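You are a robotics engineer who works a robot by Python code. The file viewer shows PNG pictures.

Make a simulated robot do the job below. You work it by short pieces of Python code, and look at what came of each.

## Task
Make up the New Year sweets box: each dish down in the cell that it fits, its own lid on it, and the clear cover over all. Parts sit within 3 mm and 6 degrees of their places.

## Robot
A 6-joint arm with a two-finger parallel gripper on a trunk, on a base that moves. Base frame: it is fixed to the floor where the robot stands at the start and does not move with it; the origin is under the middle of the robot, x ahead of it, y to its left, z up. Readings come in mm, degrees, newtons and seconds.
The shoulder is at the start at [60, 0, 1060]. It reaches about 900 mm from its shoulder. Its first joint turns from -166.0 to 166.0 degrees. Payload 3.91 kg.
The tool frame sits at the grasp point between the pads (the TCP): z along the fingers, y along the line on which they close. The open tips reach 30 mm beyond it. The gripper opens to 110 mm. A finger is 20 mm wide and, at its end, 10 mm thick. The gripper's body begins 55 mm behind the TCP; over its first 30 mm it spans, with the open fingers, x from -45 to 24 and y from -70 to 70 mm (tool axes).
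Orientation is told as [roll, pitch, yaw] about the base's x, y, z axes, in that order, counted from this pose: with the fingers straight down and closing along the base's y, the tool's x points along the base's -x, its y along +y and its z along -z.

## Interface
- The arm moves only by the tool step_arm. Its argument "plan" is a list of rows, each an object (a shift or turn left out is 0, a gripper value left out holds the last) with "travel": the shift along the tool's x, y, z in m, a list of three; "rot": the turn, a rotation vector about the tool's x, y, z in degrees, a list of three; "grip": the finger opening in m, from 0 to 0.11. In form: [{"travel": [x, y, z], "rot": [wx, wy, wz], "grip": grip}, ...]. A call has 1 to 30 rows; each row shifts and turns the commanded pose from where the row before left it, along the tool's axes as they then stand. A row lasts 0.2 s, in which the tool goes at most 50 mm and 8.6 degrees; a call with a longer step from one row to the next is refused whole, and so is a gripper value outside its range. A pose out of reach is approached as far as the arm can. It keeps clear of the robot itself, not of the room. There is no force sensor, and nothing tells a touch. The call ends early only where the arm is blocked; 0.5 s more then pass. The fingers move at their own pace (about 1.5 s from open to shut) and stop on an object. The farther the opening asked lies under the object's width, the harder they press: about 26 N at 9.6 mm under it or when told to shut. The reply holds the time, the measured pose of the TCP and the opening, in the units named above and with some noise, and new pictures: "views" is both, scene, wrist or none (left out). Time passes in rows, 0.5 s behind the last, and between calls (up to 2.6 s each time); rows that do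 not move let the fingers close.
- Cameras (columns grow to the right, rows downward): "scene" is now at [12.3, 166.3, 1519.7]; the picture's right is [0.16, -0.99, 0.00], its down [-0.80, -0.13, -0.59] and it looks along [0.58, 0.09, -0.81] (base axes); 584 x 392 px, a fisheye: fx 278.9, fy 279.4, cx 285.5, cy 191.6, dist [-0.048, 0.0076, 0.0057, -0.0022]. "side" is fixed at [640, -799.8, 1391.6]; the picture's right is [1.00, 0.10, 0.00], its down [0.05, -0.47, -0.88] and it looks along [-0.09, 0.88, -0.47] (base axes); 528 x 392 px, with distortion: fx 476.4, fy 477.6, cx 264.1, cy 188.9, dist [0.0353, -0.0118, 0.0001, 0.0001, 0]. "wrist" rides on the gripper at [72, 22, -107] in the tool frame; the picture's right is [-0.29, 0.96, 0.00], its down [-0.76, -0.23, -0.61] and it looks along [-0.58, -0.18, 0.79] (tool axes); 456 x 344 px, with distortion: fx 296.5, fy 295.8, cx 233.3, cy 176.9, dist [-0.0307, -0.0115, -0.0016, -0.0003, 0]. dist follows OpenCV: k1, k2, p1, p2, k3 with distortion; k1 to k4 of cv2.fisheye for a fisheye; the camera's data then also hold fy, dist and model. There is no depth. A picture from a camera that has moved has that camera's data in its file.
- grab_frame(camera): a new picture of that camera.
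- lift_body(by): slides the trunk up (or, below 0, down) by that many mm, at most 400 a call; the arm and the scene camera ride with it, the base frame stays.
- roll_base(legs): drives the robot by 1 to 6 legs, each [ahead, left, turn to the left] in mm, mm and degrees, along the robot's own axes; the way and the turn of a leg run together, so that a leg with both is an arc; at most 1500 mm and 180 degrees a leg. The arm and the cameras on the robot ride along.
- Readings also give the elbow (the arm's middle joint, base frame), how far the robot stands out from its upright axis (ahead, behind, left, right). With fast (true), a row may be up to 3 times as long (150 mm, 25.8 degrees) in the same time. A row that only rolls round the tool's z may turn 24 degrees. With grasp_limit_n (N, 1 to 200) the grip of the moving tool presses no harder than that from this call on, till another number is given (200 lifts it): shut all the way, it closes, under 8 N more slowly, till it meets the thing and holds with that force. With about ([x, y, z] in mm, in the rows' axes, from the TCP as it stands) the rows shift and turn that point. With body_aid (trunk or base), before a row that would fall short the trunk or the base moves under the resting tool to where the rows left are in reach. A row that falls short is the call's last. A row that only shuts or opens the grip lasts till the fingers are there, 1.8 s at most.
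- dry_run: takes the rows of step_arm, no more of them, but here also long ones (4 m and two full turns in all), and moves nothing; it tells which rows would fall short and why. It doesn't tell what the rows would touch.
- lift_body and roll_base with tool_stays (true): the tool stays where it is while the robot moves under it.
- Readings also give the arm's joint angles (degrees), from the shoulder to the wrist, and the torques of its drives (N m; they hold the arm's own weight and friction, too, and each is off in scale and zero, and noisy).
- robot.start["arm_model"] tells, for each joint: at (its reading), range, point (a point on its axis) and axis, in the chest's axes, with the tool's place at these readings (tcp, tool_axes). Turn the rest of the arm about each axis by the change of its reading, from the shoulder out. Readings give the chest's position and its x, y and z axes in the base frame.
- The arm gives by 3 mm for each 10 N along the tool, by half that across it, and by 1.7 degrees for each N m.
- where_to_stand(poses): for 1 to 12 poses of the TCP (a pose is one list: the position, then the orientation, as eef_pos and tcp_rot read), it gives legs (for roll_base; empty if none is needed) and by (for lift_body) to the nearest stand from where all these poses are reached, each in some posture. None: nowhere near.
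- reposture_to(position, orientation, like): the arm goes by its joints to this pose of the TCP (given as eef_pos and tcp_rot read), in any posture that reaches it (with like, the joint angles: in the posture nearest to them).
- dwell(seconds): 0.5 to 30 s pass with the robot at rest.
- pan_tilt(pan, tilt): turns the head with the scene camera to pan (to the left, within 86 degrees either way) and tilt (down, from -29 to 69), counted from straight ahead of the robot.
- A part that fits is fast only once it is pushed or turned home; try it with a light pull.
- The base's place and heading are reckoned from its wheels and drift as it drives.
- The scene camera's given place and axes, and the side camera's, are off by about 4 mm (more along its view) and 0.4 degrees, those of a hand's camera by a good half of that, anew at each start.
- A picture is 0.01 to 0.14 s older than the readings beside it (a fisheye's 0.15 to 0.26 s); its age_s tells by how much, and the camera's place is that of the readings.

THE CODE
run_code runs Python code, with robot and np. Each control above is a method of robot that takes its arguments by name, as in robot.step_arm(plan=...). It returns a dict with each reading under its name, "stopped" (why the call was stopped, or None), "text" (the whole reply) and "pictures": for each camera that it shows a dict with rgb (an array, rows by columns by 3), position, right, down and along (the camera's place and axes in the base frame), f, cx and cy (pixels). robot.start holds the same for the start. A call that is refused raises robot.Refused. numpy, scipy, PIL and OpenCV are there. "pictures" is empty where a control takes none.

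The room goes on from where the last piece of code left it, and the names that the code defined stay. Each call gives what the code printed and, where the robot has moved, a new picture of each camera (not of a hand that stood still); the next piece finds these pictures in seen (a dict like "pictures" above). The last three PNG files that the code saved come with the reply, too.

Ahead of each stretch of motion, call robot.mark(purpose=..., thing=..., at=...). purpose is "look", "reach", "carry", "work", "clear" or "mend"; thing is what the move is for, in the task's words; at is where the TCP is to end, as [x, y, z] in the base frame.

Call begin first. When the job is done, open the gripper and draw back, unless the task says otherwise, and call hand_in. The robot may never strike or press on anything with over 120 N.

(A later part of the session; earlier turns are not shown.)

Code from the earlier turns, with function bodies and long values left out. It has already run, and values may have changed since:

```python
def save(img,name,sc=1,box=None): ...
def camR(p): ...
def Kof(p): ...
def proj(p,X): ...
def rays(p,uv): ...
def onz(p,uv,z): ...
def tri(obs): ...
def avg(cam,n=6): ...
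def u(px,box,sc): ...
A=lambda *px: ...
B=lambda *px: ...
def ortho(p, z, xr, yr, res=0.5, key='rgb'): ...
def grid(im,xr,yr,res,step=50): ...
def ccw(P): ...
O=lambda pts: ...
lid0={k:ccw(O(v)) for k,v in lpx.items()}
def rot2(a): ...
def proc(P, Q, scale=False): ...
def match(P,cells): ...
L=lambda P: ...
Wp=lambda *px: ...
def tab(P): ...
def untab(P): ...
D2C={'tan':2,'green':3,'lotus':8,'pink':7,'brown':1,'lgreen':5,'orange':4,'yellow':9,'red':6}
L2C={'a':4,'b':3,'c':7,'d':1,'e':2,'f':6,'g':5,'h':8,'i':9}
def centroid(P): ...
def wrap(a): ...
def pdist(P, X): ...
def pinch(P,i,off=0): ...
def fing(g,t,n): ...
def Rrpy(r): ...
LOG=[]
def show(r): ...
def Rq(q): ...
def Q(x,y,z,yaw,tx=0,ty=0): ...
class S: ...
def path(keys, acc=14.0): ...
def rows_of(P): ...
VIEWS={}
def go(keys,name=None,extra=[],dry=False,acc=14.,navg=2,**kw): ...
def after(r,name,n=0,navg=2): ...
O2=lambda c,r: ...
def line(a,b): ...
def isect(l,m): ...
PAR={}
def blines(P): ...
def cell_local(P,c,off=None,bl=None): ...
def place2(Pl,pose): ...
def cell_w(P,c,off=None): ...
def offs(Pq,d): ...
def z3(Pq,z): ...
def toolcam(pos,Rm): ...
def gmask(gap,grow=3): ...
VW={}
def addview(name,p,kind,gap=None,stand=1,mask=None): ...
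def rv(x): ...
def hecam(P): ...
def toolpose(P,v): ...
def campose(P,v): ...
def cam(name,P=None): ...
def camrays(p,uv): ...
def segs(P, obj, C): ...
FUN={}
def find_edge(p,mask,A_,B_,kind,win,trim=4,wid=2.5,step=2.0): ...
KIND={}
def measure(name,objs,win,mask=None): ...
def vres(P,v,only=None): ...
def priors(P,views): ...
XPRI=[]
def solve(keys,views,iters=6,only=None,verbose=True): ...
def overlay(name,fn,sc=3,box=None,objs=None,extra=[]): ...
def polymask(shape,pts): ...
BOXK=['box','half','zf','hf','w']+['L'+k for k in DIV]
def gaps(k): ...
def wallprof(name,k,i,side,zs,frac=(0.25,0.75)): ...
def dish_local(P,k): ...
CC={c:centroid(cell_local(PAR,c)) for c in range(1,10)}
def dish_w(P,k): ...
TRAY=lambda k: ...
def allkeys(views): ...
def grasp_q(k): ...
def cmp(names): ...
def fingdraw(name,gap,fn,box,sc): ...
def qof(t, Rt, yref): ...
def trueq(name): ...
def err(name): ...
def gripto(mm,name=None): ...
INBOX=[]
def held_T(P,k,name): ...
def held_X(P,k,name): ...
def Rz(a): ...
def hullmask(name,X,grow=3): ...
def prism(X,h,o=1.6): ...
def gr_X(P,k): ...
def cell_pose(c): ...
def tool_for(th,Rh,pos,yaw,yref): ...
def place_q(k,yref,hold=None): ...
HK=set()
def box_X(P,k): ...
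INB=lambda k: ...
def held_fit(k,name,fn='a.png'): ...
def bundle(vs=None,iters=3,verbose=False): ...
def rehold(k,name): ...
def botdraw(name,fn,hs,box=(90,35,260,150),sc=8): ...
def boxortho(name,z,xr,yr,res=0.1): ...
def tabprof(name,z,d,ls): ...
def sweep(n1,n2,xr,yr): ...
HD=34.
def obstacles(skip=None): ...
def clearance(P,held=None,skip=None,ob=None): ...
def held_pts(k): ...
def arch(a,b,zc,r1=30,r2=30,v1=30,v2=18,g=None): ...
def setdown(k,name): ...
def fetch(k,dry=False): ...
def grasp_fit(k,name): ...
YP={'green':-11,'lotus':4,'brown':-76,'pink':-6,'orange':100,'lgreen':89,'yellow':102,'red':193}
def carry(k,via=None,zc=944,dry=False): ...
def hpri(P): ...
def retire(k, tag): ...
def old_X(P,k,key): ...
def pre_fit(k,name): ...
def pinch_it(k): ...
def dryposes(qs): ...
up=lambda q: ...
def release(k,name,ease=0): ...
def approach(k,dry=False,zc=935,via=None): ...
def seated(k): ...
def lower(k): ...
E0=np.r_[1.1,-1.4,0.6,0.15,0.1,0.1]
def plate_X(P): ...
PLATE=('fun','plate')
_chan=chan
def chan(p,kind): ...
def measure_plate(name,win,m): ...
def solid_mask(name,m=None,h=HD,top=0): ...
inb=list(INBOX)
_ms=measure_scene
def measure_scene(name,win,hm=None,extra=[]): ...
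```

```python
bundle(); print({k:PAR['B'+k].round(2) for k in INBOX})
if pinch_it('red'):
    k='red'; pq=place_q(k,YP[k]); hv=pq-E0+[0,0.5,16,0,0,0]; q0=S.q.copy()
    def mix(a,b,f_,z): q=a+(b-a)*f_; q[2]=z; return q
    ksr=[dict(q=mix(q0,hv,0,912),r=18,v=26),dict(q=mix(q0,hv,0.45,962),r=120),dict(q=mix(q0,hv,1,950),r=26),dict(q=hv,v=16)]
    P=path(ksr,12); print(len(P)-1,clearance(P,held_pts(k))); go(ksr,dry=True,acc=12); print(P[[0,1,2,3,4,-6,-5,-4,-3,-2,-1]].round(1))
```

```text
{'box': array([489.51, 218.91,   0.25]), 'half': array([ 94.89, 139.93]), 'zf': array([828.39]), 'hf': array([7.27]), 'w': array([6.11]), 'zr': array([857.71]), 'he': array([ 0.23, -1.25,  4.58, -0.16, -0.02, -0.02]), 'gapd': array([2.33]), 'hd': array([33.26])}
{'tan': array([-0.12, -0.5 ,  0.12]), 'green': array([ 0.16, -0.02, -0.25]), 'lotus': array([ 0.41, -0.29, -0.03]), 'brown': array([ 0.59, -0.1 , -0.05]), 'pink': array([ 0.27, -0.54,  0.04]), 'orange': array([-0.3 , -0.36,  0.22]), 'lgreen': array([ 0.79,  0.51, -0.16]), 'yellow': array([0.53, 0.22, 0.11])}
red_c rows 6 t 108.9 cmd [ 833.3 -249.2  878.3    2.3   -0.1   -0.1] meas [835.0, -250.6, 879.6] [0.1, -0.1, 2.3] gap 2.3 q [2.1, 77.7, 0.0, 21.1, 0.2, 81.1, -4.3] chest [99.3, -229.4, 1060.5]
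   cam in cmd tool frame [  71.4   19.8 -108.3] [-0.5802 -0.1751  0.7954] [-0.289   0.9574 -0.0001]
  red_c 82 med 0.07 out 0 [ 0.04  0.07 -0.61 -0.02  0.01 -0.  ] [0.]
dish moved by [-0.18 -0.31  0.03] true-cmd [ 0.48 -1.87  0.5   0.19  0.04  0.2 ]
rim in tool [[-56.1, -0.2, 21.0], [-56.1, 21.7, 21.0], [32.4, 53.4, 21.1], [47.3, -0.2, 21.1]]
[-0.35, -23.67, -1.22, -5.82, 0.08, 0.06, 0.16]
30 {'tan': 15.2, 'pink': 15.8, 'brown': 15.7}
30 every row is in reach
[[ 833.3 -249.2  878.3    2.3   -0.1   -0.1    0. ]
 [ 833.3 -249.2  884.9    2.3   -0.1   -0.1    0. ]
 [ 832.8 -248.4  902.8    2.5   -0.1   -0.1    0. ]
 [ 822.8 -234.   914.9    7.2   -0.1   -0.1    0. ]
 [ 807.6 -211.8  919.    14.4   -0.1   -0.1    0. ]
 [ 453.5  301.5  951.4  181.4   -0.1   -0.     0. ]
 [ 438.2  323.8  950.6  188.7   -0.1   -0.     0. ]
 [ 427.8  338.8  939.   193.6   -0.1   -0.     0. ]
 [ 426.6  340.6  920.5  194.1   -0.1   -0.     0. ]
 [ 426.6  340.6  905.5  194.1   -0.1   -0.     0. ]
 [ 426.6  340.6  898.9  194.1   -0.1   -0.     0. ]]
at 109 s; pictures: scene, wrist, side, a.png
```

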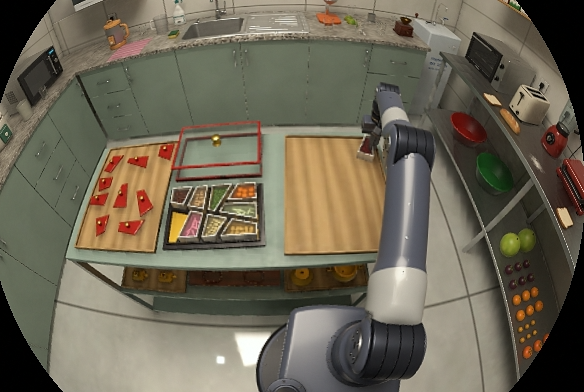

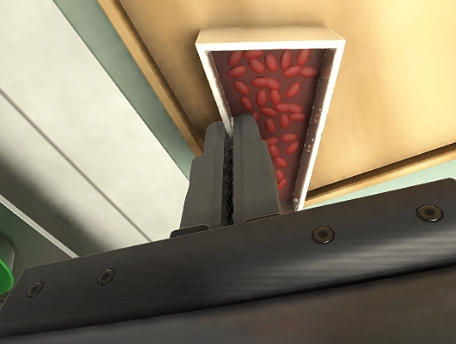

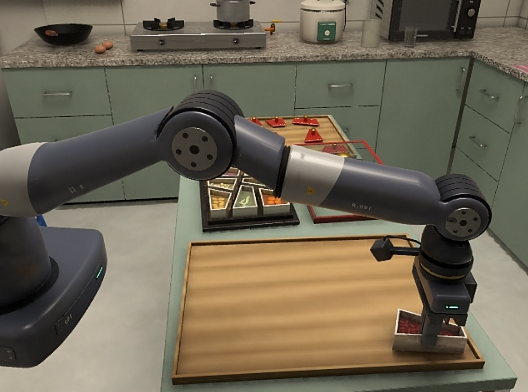

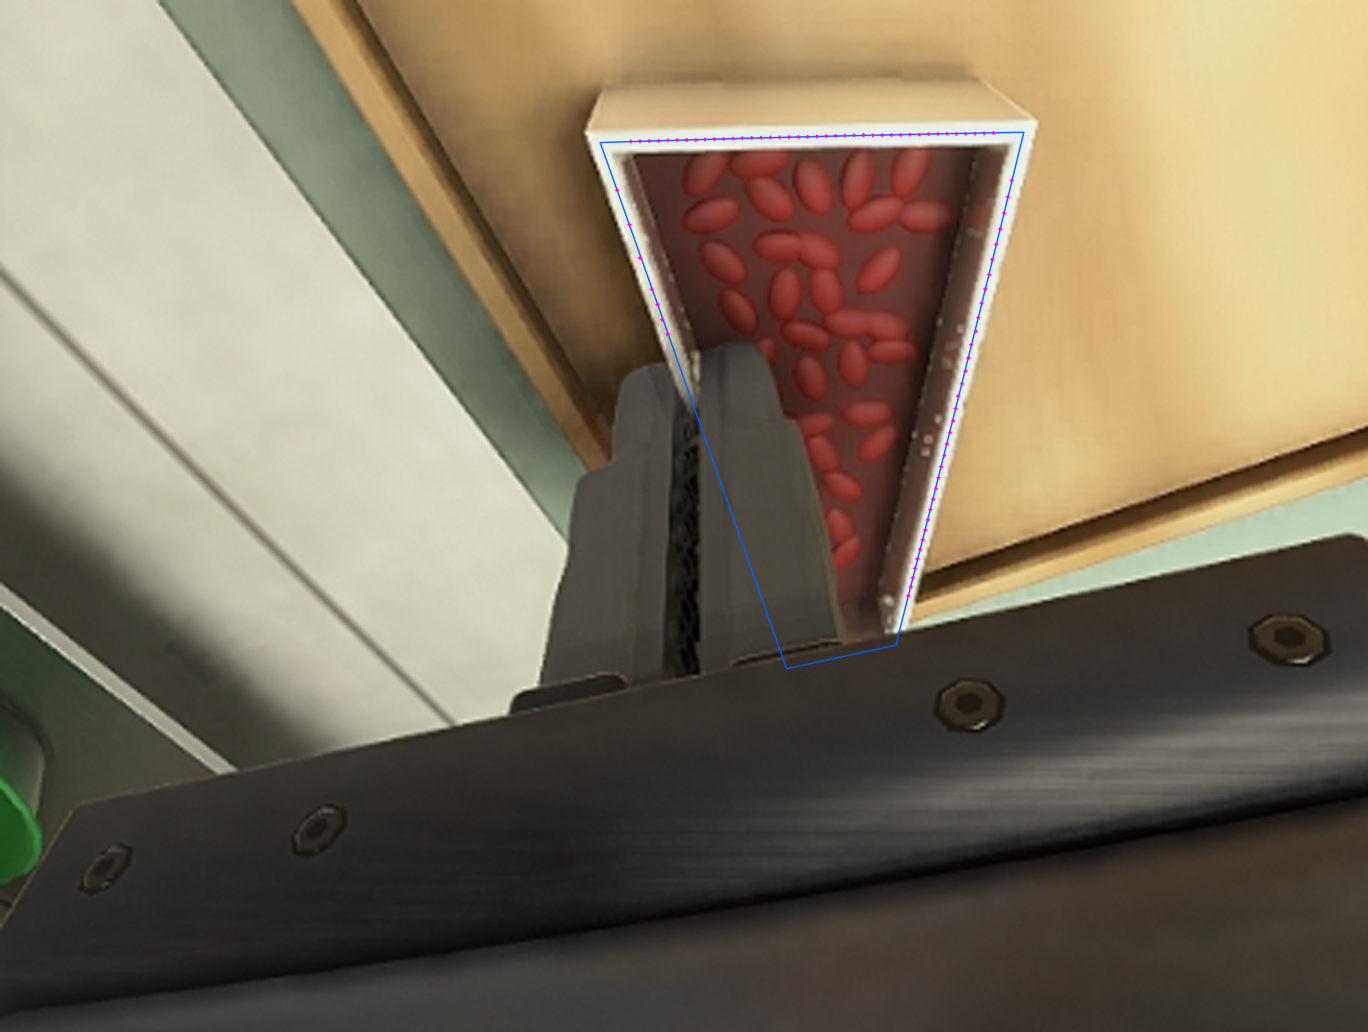

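```python
robot.mark(purpose='carry',thing='red dish',at=[float(x) for x in pq[:3]])
r=go(ksr,'red_e',acc=12)
if not r['stopped']: S.h=held_fit('red','red_e')
```

```text
red_e rows 30 t 115.9 cmd [426.6 340.6 898.9 194.1  -0.1  -0. ] meas [427.9, 337.0, 901.6] [-0.1, 0.1, -165.8] gap 2.3 q [-64.2, 64.8, 0.0, 43.7, 0.0, 71.3, -129.7] chest [97.5, -227.1, 1059.2]
   cam in cmd tool frame [  72.    25.7 -108.2] [-0.5801 -0.1774  0.795 ] [-0.288   0.9577  0.0035]
  red_e 257 med 0.11 out 0 [ 0.25 -0.05  0.43  0.13 -0.25 -0.07] [0.]
held delta [ 0.03 -0.   -0.08 -0.04 -0.13 -0.09] sd [0.11 0.08 0.26 0.31 0.29 0.12] tool sd [0.16 0.12 0.18 0.09 0.11 0.09] true-cmd [ 1.4  -3.47  1.47  0.18  0.29  0.48]
bottom centre off [ 0.62 -1.32 16.9 ] rot off [ 0.21 -0.21  0.13]
at 116 s; pictures: scene, wrist, side, a.png
```

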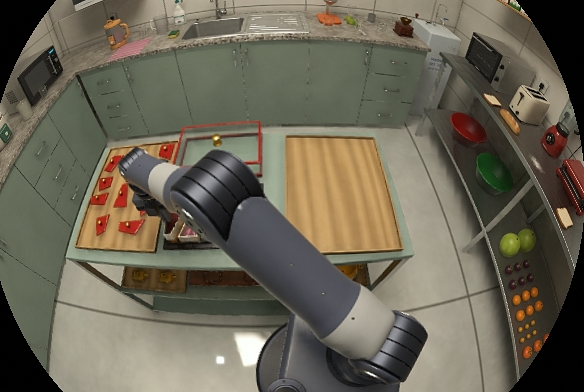

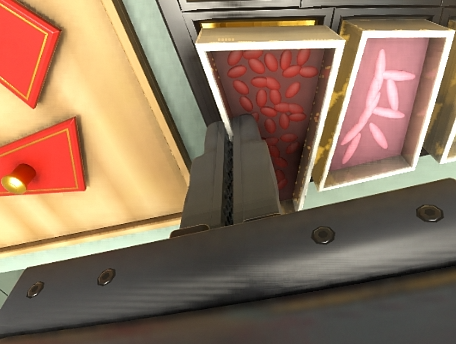

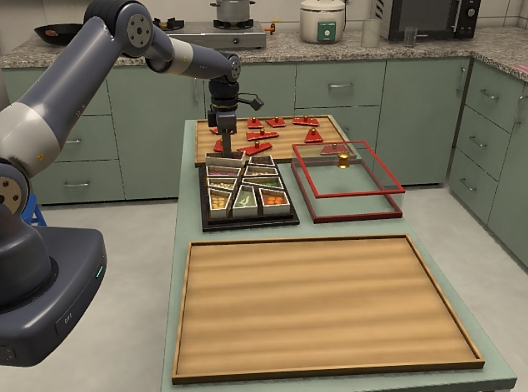

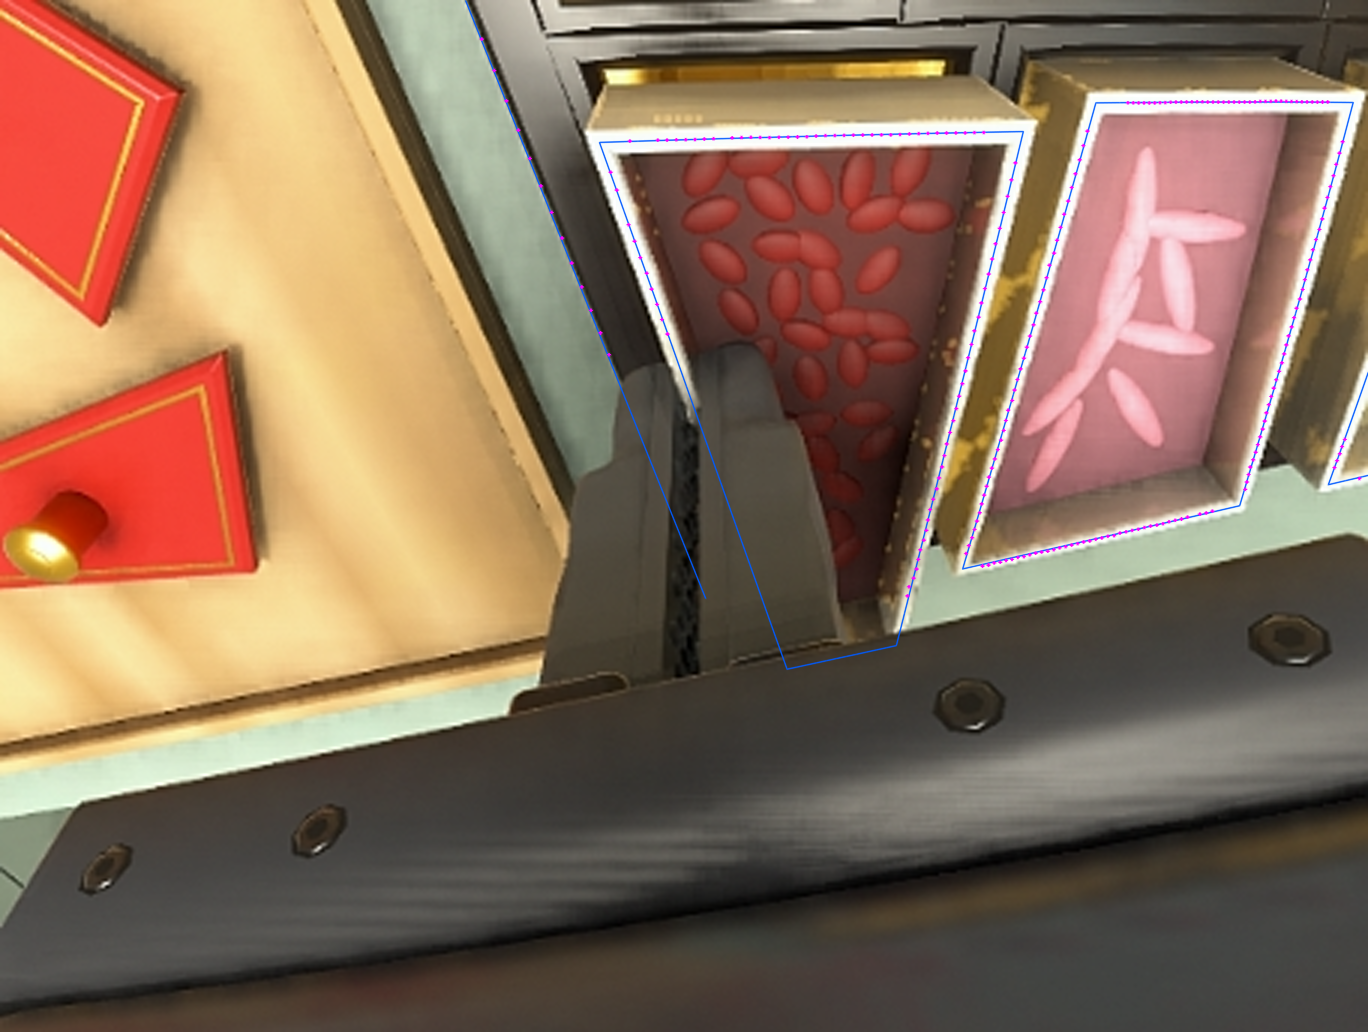

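```python
bundle(); print({k:PAR['B'+k].round(2) for k in INBOX}); rehold('red','red_c')
S.h=held_fit('red','red_e',None)
lower('red'); print(seated('red'))
save(VIEWS['red_f']['rgb'],'b.png',8,(0,0,120,230))
```

```text
{'box': array([489.5 , 218.9 ,   0.25]), 'half': array([ 94.89, 139.92]), 'zf': array([828.42]), 'hf': array([7.27]), 'w': array([6.11]), 'zr': array([857.73]), 'he': array([ 0.23, -1.24,  4.58, -0.16, -0.02, -0.02]), 'gapd': array([2.32]), 'hd': array([33.26])}
{'tan': array([-0.12, -0.49,  0.12]), 'green': array([ 0.19, -0.01, -0.24]), 'lotus': array([ 0.41, -0.27, -0.06]), 'brown': array([ 0.58, -0.11, -0.06]), 'pink': array([ 0.26, -0.2 ,  0.37]), 'orange': array([-0.28, -0.36,  0.22]), 'lgreen': array([ 0.8 ,  0.51, -0.16]), 'yellow': array([0.53, 0.22, 0.11])}
  red_e 253 med 0.09 out 0 [ 0.06  0.19 -0.08 -0.03 -0.05  0.04] [0.]
held delta [ 0.03 -0.   -0.07 -0.04 -0.13 -0.09] sd [0.11 0.08 0.26 0.31 0.29 0.12] tool sd [0.16 0.12 0.17 0.09 0.11 0.09] true-cmd [ 1.21 -3.23  0.96  0.29  0.19  0.25]
bottom centre off [ 0.26 -1.21 16.37] rot off [ 0.05 -0.01  0.23]
[ -0.17   1.63 -16.39  -0.23  -0.05  -0.02]
red_f rows 4 t 117.2 cmd [426.4 342.2 881.7 193.9  -0.2  -0.1] meas [428.6, 340.6, 883.4] [0.4, 0.0, -166.1] gap 2.3 q [-64.3, 66.8, 0.0, 42.7, -0.1, 70.8, -129.3] chest [97.4, -227.0, 1059.3]
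   cam in cmd tool frame [  72.8   23.5 -108. ] [-0.582  -0.1729  0.7945] [-0.2906  0.9568 -0.0047]
  red_f 175 med 0.09 out 0 [-0.02 -1.13  0.06 -0.04  0.05  0.05] [0.]
held delta [ 0.   -0.02 -0.09 -0.04 -0.16 -0.16] sd [0.11 0.08 0.26 0.31 0.3  0.12] tool sd [0.18 0.14 0.19 0.1  0.13 0.1 ] true-cmd [ 1.29 -2.84  0.95  0.14 -0.23 -0.02]
bottom centre off [-0.14  0.29 -0.64] rot off [-0.48  0.19 -0.08]
torques [[-0.11, -22.46, -1.17, -5.64, 0.11, 0.05, 0.13], [1.08, -22.25, -1.24, -5.37, -0.16, -0.14, 0.12]]
True
at 117 s; pictures: scene, wrist, side, a.png, b.png
```

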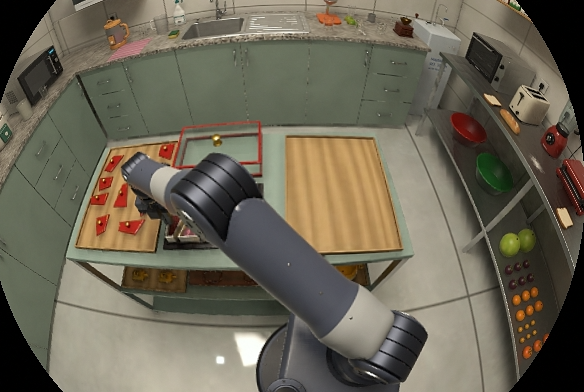

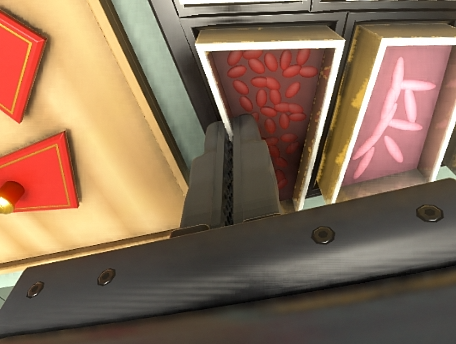

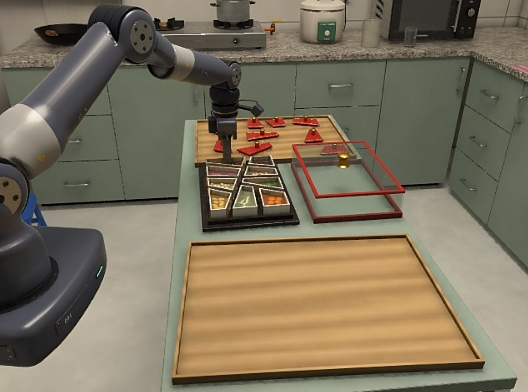

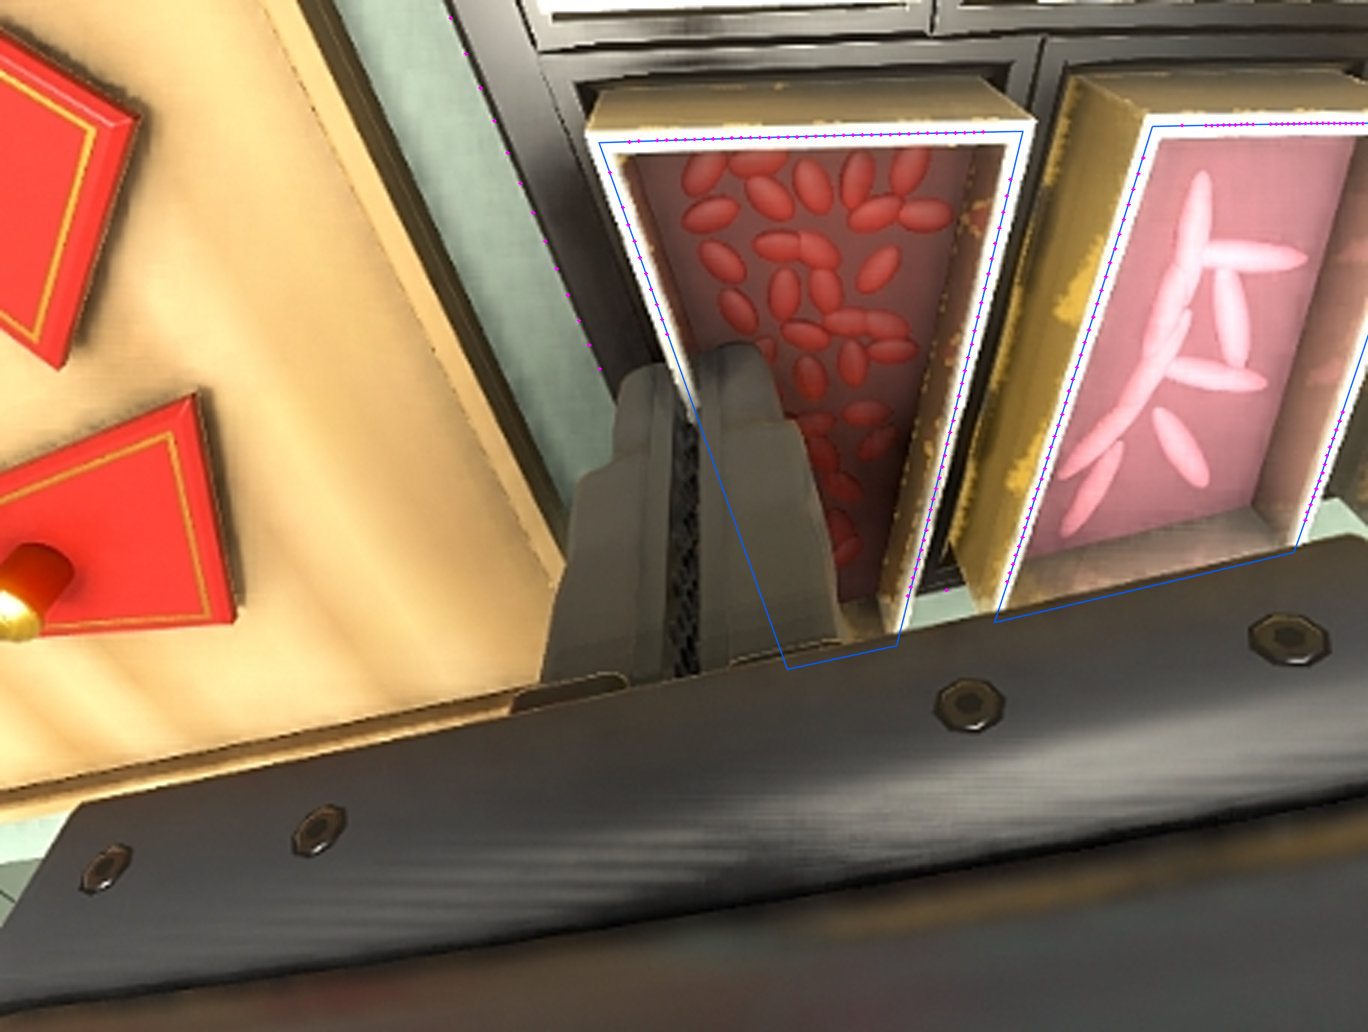

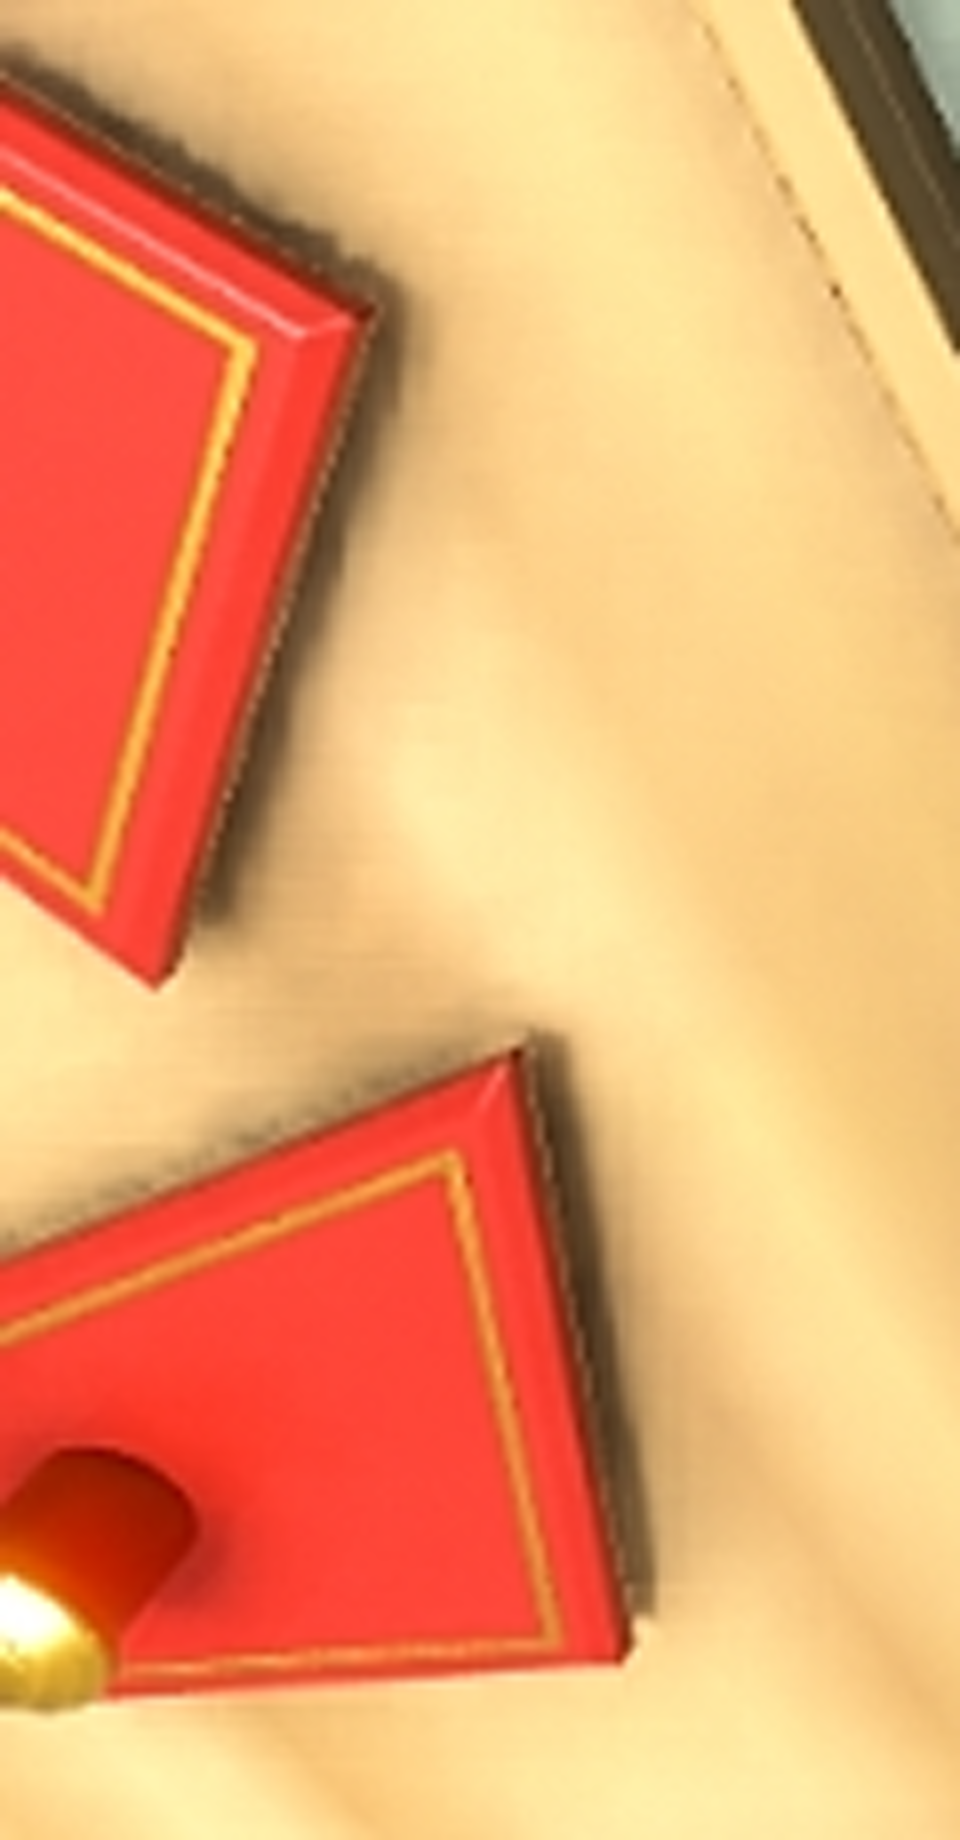

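```python
C2D={c:k for k,c in D2C.items()}; LK={C2D[c]:l for l,c in L2C.items()}   # dish name -> letter of its lid
PAR['lid']=np.array([0.5,831.,5.5,834.])  # outline inset, its z, gold line inset, its z
def lid_local(P,k,off): return cell_local(P,D2C[k],P['w'][0]+off)-CC[D2C[k]]
for k,l in LK.items():
    a,t,e,_=proc(lid_local(PAR,k,0.5),lid0[l]+[5,1]); PAR['Q'+k]=np.r_[t,np.degrees(a)]
def pl(Pl,x): return place2(Pl,[x[0],x[1],np.radians(x[2])])
FUN['lout']=lambda P,k:z3(pl(lid_local(P,k,P['lid'][0]),P['Q'+k]),P['lid'][1]); KIND['lout']='red'
FUN['lgold']=lambda P,k:z3(pl(lid_local(P,k,P['lid'][2]),P['Q'+k]),P['lid'][3]); KIND['lgold']='gold'
LOUT=lambda k:('fun','lout',k); LG=lambda k:('fun','lgold',k)
_fe=find_edge
def find_edge(p,mask,A_,B_,kind,win,trim=4,wid=2.5,step=2.0):
    if kind=='gold':
        if 'gold' not in p: p['gold']=dict(p); p['gold']['chrim']=p['rgbf'][...,1]-0.6*p['rgbf'][...,2]
        q=dict(p['gold']); q.update({k:p[k] for k in('position','right','down','along')})
        return _fe(q,mask,A_,B_,'rim',win,trim=3,wid=1.0,step=step)
    return _fe(p,mask,A_,B_,kind,win,trim,wid,step)
def chan(p,kind):
    im=p['rgbf']
    if kind=='dark': return -im[...,1]+0.5*im[...,0]
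    if kind=='red': return 300*(im[...,0]-im[...,1])/(im[...,0]+im[...,1]+10)
    return _chan(p,kind)
_measure=measure
def measure(name,objs,win,mask=None):
    _measure(name,objs,win,mask)
    for o in objs:
        for m in VW[name]['meas'].get(o,[]):
            if m['kind'] in('gold','red'): m['kind']='rim'
LIDS=list(LK)
for win in (3,2,1.5):
    for n in ('sc0','sc1'): measure(n,[LOUT(k) for k in LIDS],win)
    solve(['Q'+k for k in LIDS],['sc0','sc1'],only=[LOUT(k) for k in LIDS],verbose=False)
print({k:PAR['Q'+k].round(1) for k in LIDS})
kn={'orange':(A(433,140),B(699,178)),'green':(A(306,178),B(614,120)),'pink':(A(186,188),B(583,68)),'brown':(A(161,267),B(467,73)),'tan':(A(137,336),B(376,74)),'red':(A(256,314),B(409,121)),'lgreen':(A(368,335),B(388,172)),'lotus':(A(171,441),B(252,103)),'yellow':(A(316,444),B(250,160))}
for k,(a,b) in kn.items(): X,e=tri([(cam('sc0'),a),(cam('side0'),b)]); print(k,X.round(1),(X[:2]-PAR['Q'+k][:2]).round(1),tab(X).round())
overlay('sc0','a.png',8,(125,120,250,235),objs=[LOUT(k) for k in LIDS]); overlay('red_e','b.png',6,(0,0,120,230),objs=[LOUT(k) for k in LIDS]+[LG(k) for k in LIDS])
overlay('side0','c.png',10,(200,110,355,165),objs=[LOUT(k) for k in LIDS])
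```

```text
{'orange': array([718.8, 491.8, 103.9]), 'green': array([655.7, 590.2, -71. ]), 'pink': array([ 631.9,  715.2, -170.2]), 'brown': array([534.1, 698. , 121. ]), 'tan': array([460.1, 682.5, 116.9]), 'red': array([ 490.9,  578.9, -153.3]), 'lgreen': array([487.8, 475.7, -38.8]), 'lotus': array([371.1, 609.6,  43.1]), 'yellow': array([ 391.1,  483. , -162.3])}
orange [717.8 492.8 848. ] [-1.  1.] [[805. 331.]]
green [654.8 596.1 849.7] [-0.9  5.9] [[765. 446.]]
pink [628.4 713.  850.1] [-3.5 -2.2] [[764. 565.]]
brown [533.5 693.1 849.7] [-0.6 -4.9] [[667. 566.]]
tan [459.  681.3 850. ] [-1.2 -1.2] [[592. 570.]]
red [497.2 579.8 849.9] [6.3 0.9] [[608. 463.]]
lgreen [492.2 477.3 849.6] [4.4 1.6] [[581. 364.]]
lotus [368.9 605.  849.8] [-2.2 -4.6] [[488. 514.]]
yellow [388.5 485.1 851. ] [-2.6  2.1] [[482. 393.]]
at 117 s; pictures: a.png, b.png, c.png
```

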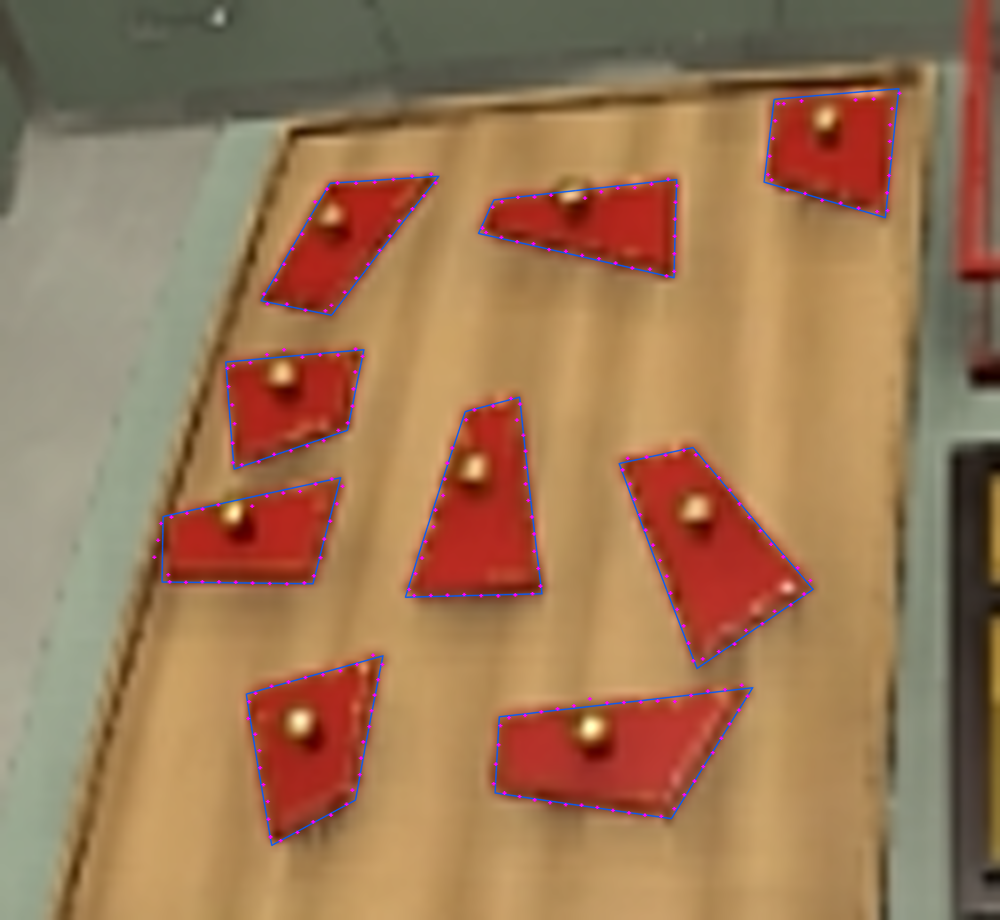

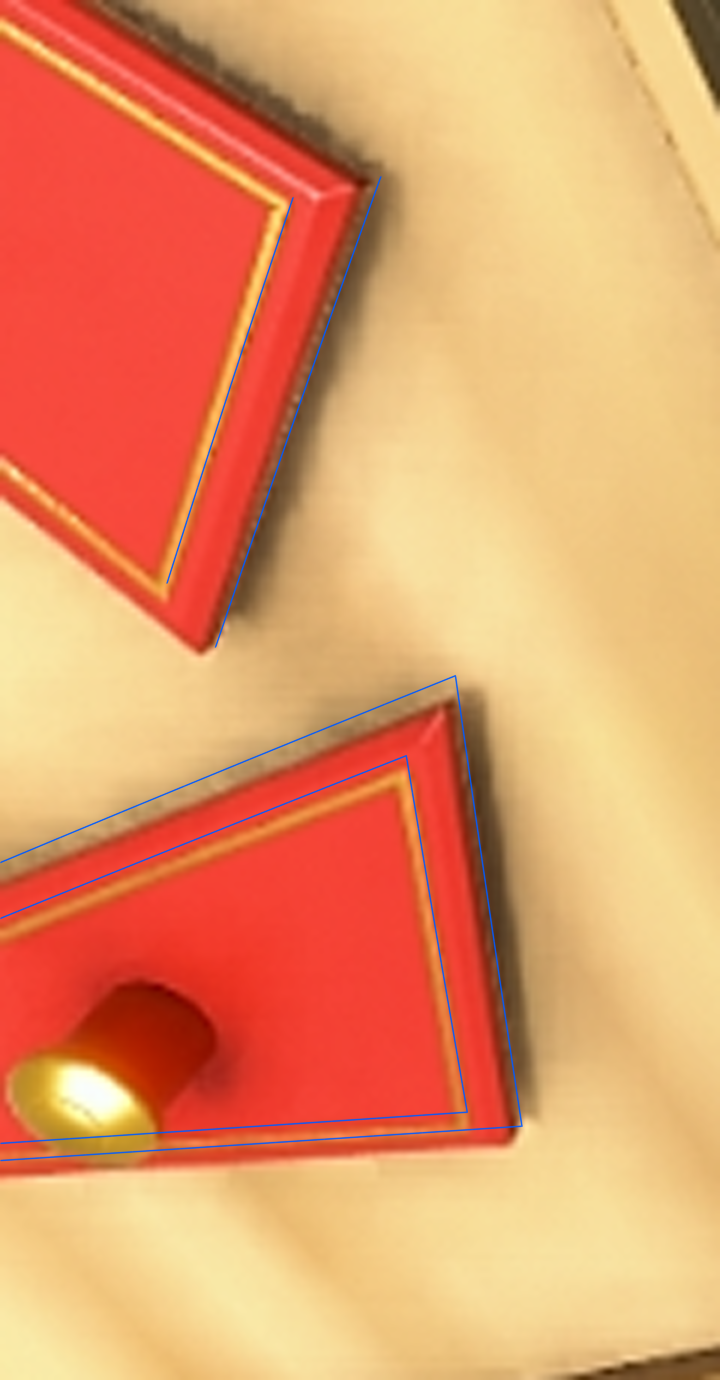

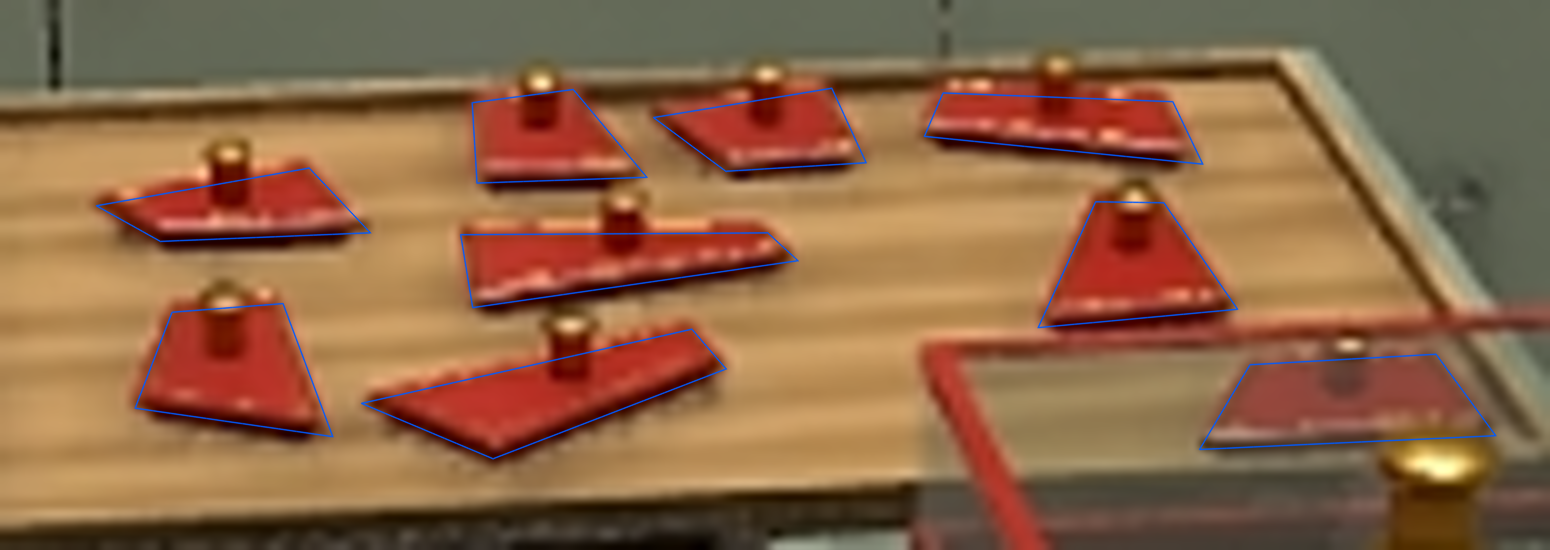

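```python
for k in LIDS: print(k,(pl(cell_local(PAR,D2C[k],0).mean(0)-CC[D2C[k]],PAR['Q'+k])-PAR['Q'+k][:2]).round(1),(pl(lid_local(PAR,k,1).mean(0),PAR['Q'+k])-PAR['Q'+k][:2]).round(1),end=' | ')
e=onz(cam('side0'),[B(100,82),B(5,1100),B(60,520)],820); print('\nedge side',tab(e).round(0))
print('edge wrist',tab(onz(cam('yellow_e'),[Wp(1063,5),Wp(1076,585)],820)).round(0),tab(onz(cam('box1'),[Wp(3,157),Wp(385,2)],820)).round(0),'base centre',tab([97.5,-227.1]))
setdown('red','red_f'); print(PAR['Bred'])
robot.mark(purpose='clear',thing='red dish',at=[465,335,985])
r=robot.step_arm(plan=[{'grip':0.018}]); S.grip=18.; after(r,None)
q0=S.q.copy()
go([dict(q=q0+[0,0,45,0,0,0],r=22,v=28),dict(q=Q(465,335,985,150),g=32.)],'up')
addview('up',VIEWS['up'],'wrist'); HK.clear()
for win in (4,2,1.6): measure_scene('up',win); solve(['vup'],['up'],verbose=win<2)
overlay('up','a.png',3,objs=list(VW['up']['meas'])+[LG(k) for k in LIDS])
```

```text
orange [-0.6  2. ] [-0.2  2.1] | green [-0.1  7.5] [0.1 7.8] | pink [-2.   0.9] [-2.1  1. ] | brown [-0.3 -2.3] [-0.4 -2.3] | tan [-1.4  2.6] [-1.4  2.5] | red [6.6 2.6] [6.6 2.6] | lgreen [4.2 2.7] [4.1 2.7] | lotus [-2.3 -2. ] [-2.3 -1.7] | yellow [-1.7  3.2] [-1.9  3.6] | 
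edge side [[ 361.  657.]
 [ 365. -418.]
 [ 364.  -31.]]
edge wrist [[365. -15.]
 [365. 128.]] [[ 364. -126.]
 [ 364.   20.]] base centre [[  47.72948995 -242.49238295]]
[ 0.11640923  0.56366598 -0.08585038]
None rows 0 t 117.7 cmd [426.4 342.2 881.7 193.9  -0.2  -0.1] meas [428.7, 339.2, 883.3] [0.4, -0.1, -166.0] gap 18.3 q [-64.2, 66.9, 0.0, 42.7, -0.1, 70.7, -129.4] chest [97.5, -227.1, 1059.2]
up rows 10 t 120.3 cmd [465. 335. 985. 150.   0.   0.] meas [466.1, 332.2, 986.9] [0.0, 0.0, 149.8] gap 31.6 q [-60.8, 62.2, 0.0, 33.4, 0.0, 84.3, -88.9] chest [97.6, -227.1, 1059.2]
   cam in cmd tool frame [  74.7   22.9 -108.8] [-0.5824 -0.1777  0.7933] [-0.291   0.9566  0.0007]
  up 341 med 0.13 out 0 [-0.16 -1.04 -0.13 -0.07  0.01 -0.09] [0.]
at 120 s; pictures: scene, wrist, side, a.png
```

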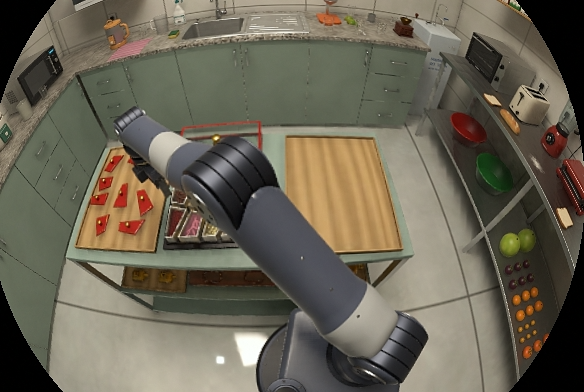

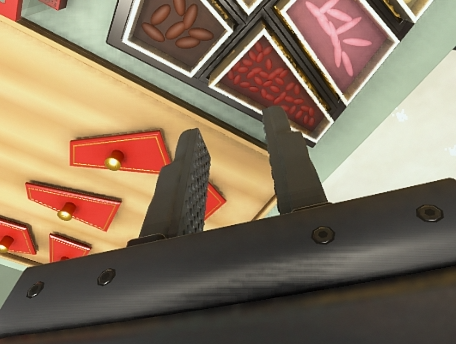

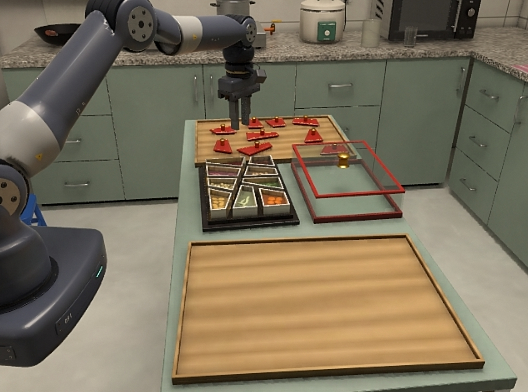

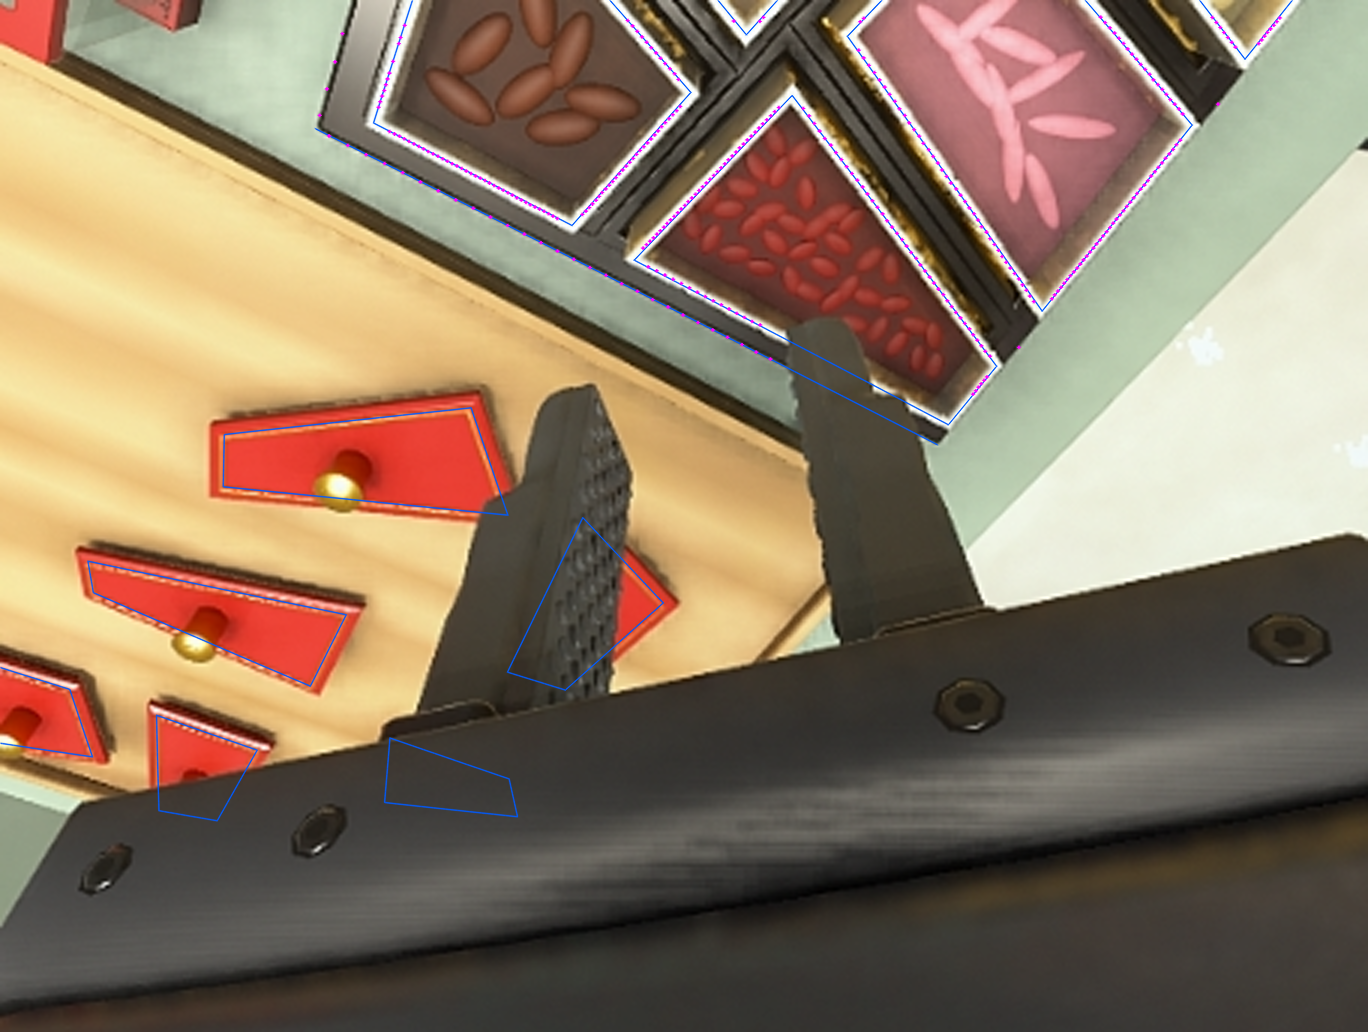

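```python
d=untab([-1,596])[0]@rot2(np.radians(0.22)); print(d)
robot.mark(purpose='reach',thing='lids',at=[465,335,985])
r=robot.roll_base(legs=[[float(d[0]),float(d[1]),0]],tool_stays=True); print(r['text'])
after(r,'st2')
```

```text
[-123.67269573  583.02835637]
t: 132.6
eef_pos: [461.5, 347.0, 988.2]
tcp_rot: [0.0, -0.1, 150.8]
finger_gap: 31.6
joint angles: [3.0, 30.8, 0.0, 89.4, 0.1, 59.8, -152.8]
joint torques: [-0.29, -13.45, -1.3, -4.84, 0.04, 0.01, 0.16]
elbow: [186.9, 357.0, 1386.8]
trunk travel left (down, up): [-500.0, 90.0]
robot x, y, heading: [-34.5, 362.5, 1.1]
stands out: [571.0, 296.0, 296.0, 296.0]
chest position: [-32.1, 360.4, 1059.4]
chest axes: [[0.9998, 0.0174, -0.0007], [-0.0174, 0.9998, -0.0004], [0.0007, 0.0004, 1.0]]
head pan, tilt: [9.1, 54.2]
st2 rows 0 t 132.6 cmd [465. 335. 985. 150.   0.   0.] meas [461.5, 347.0, 988.2] [0.0, -0.1, 150.8] gap 31.6 q [3.0, 30.8, 0.0, 89.4, 0.1, 59.8, -152.8] chest [-32.1, 360.4, 1059.4]
   cam in cmd tool frame [  63.6   12.5 -109.1] [-0.5861 -0.168   0.7927] [-0.2781  0.9605 -0.0021]
at 133 s; pictures: scene, wrist, side
```

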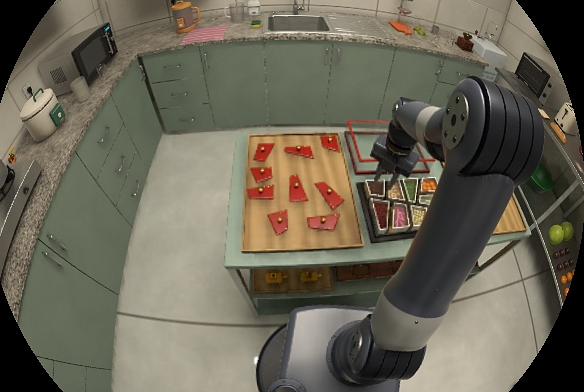

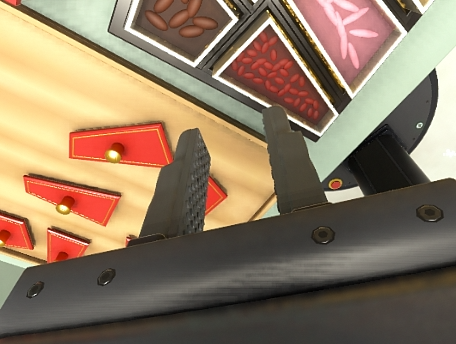

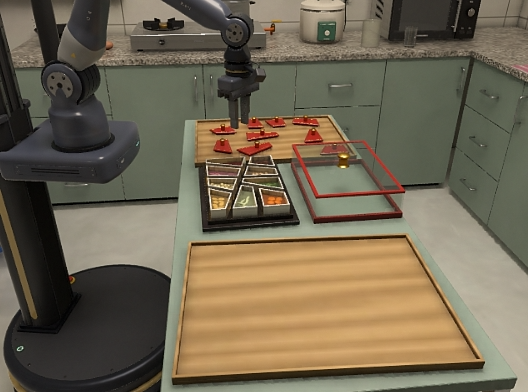

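```python
PAR['T2']=np.zeros(6); PV2=np.array([460,350,900.])
def toolpose(P,v):
    d=P['v'+v['name']]; t,Rt=v['t'],v['Rt']
    if v['stand']==2: Rs=rv(P['T2'][3:]); t=Rs@(t-PV2)+PV2+P['T2'][:3]; Rt=Rs@Rt
    return t+d[:3],rv(d[3:])@Rt
def t2pri(P): return P['T2']/[30,30,.7,.07,.07,3]
XPRI[:]=[hpri,t2pri]
_addview=addview
def addview(name,p,kind='wrist',**kw): return _addview(name,p,kind,stand=2,**kw)
addview('st2',VIEWS['st2']); tu,Ru=toolpose(PAR,VW['up']); PAR['T2'][:2]=(tu-VW['st2']['t'])[:2]+[-2,2]; PAR['T2'][5]=-0.6
for win in (8,5,3,1.6): measure_scene('st2',win); solve(['T2','vst2'],['st2'],verbose=win<2)
print('T2',PAR['T2'].round(2),'true',trueq('st2').round(2))
SC3=avg('scene',4); SD2=avg('side',3)
_addview('sc3',SC3,'scene',mask=polymask(SC3['rgb'].shape,[(365,150),(385,90),(584,60),(584,392),(330,392),(400,240),(440,160),(410,185),(365,185)])); VW['sc3']['sig']=[15,15,6,.5,.5,1]
_addview('side2',SD2,'side'); PAR['vside2']=PAR['vside0'].copy()
PAR['vsc3'][:]=np.r_[PAR['vsc0'][:3]*[0,0,1]+[12,-10,0],0,0,-0.5]
for win in (4,2.5,1.6):
    measure('sc3',[LOUT(k) for k in LIDS]+[INB(k) for k in ('red','pink')],win); solve(['vsc3'],['sc3'],verbose=win<2)
ONL=list(LIDS); LIDON=[]
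def knobmask(name,xy,z0,h=18,r=8.5):
    a=np.linspace(0,2*np.pi,10); return hullmask(name,np.r_[z3(xy+r*np.c_[np.cos(a),np.sin(a)],z0),z3(xy+r*np.c_[np.cos(a),np.sin(a)],z0+h)],2)
def knob_xy(P,k,x=None): return pl(lid_local(P,k,1).mean(0),P['Q'+k] if x is None else x)
def measure_lids(name,win,hm=None):
    m=np.zeros((344,456),bool) if hm is None else hm.copy()
    for k in ONL: m|=knobmask(name,knob_xy(PAR,k),PAR['lid'][3])
    measure(name,[LG(k) for k in ONL],win,m)
    return m
WL=['red_e','red_f','up','st2']
for win in (4,2.5,1.6):
    for n in WL: measure_lids(n,win)
    for n in ('sc0','sc1','sc3'): measure(n,[LOUT(k) for k in LIDS],1.6)
    vs=WL+['sc0','sc1','sc3']; solve(['lid','vsc3']+['Q'+k for k in LIDS],vs,verbose=win<2)
print(PAR['lid'].round(2),S.sd['lid'].round(2),{k:PAR['Q'+k].round(1) for k in LIDS})
overlay('st2','a.png',3); overlay('sc3','b.png',7,(230,120,440,260),objs=[LOUT(k) for k in LIDS]+[INB(k) for k in INBOX])
```

```text
st2 312 med 0.13 out 0 [ 0.   -0.   -0.16  0.01 -0.04 -0.  ] [0.]
T2 [ 2.78 -7.24 -0.16  0.   -0.01 -0.24] true [464.23 339.51 986.9  150.6    0.03  -0.06]
  sc3 377 med 0.2 out 2 [ 6.73 -2.88 -1.34  0.   -0.25 -0.02] [0.]
  red_e 377 med 0.1 out 0 [ 0.06  0.19 -0.08 -0.03 -0.05  0.04] [0.]
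  red_f 288 med 0.09 out 0 [-0.02 -1.13  0.06 -0.04  0.05  0.05] [0.]
  up 513 med 0.14 out 0 [-0.16 -1.04 -0.13 -0.07  0.01 -0.09] [0.]
  st2 496 med 0.13 out 0 [ 0.   -0.   -0.16  0.01 -0.04 -0.  ] [0.]
  sc0 799 med 0.15 out 6 [ 5.71  1.67  0.64 -0.07 -0.12  0.19] [-0.13]
  sc1 771 med 0.13 out 6 [ 4.56 -1.9   1.61  0.09 -0.08  0.18] [-0.1]
  sc3 362 med 0.22 out 7 [ 8.75 -2.29 -2.73  0.01 -0.21 -0.18] [0.]
[  0.97 832.01   5.63 835.7 ] [0.15 0.42 0.05 0.29] {'orange': array([716.9, 490.7, 104.4]), 'green': array([654.5, 588.8, -71.3]), 'pink': array([ 631.4,  714.3, -170.1]), 'brown': array([534.9, 695. , 122.6]), 'tan': array([461.5, 676.8, 116.3]), 'red': array([ 490.5,  578.3, -153. ]), 'lgreen': array([487.6, 475.6, -38.7]), 'lotus': array([371. , 608.9,  43.2]), 'yellow': array([ 390. ,  483. , -162.6])}
at 133 s; pictures: a.png, b.png
```

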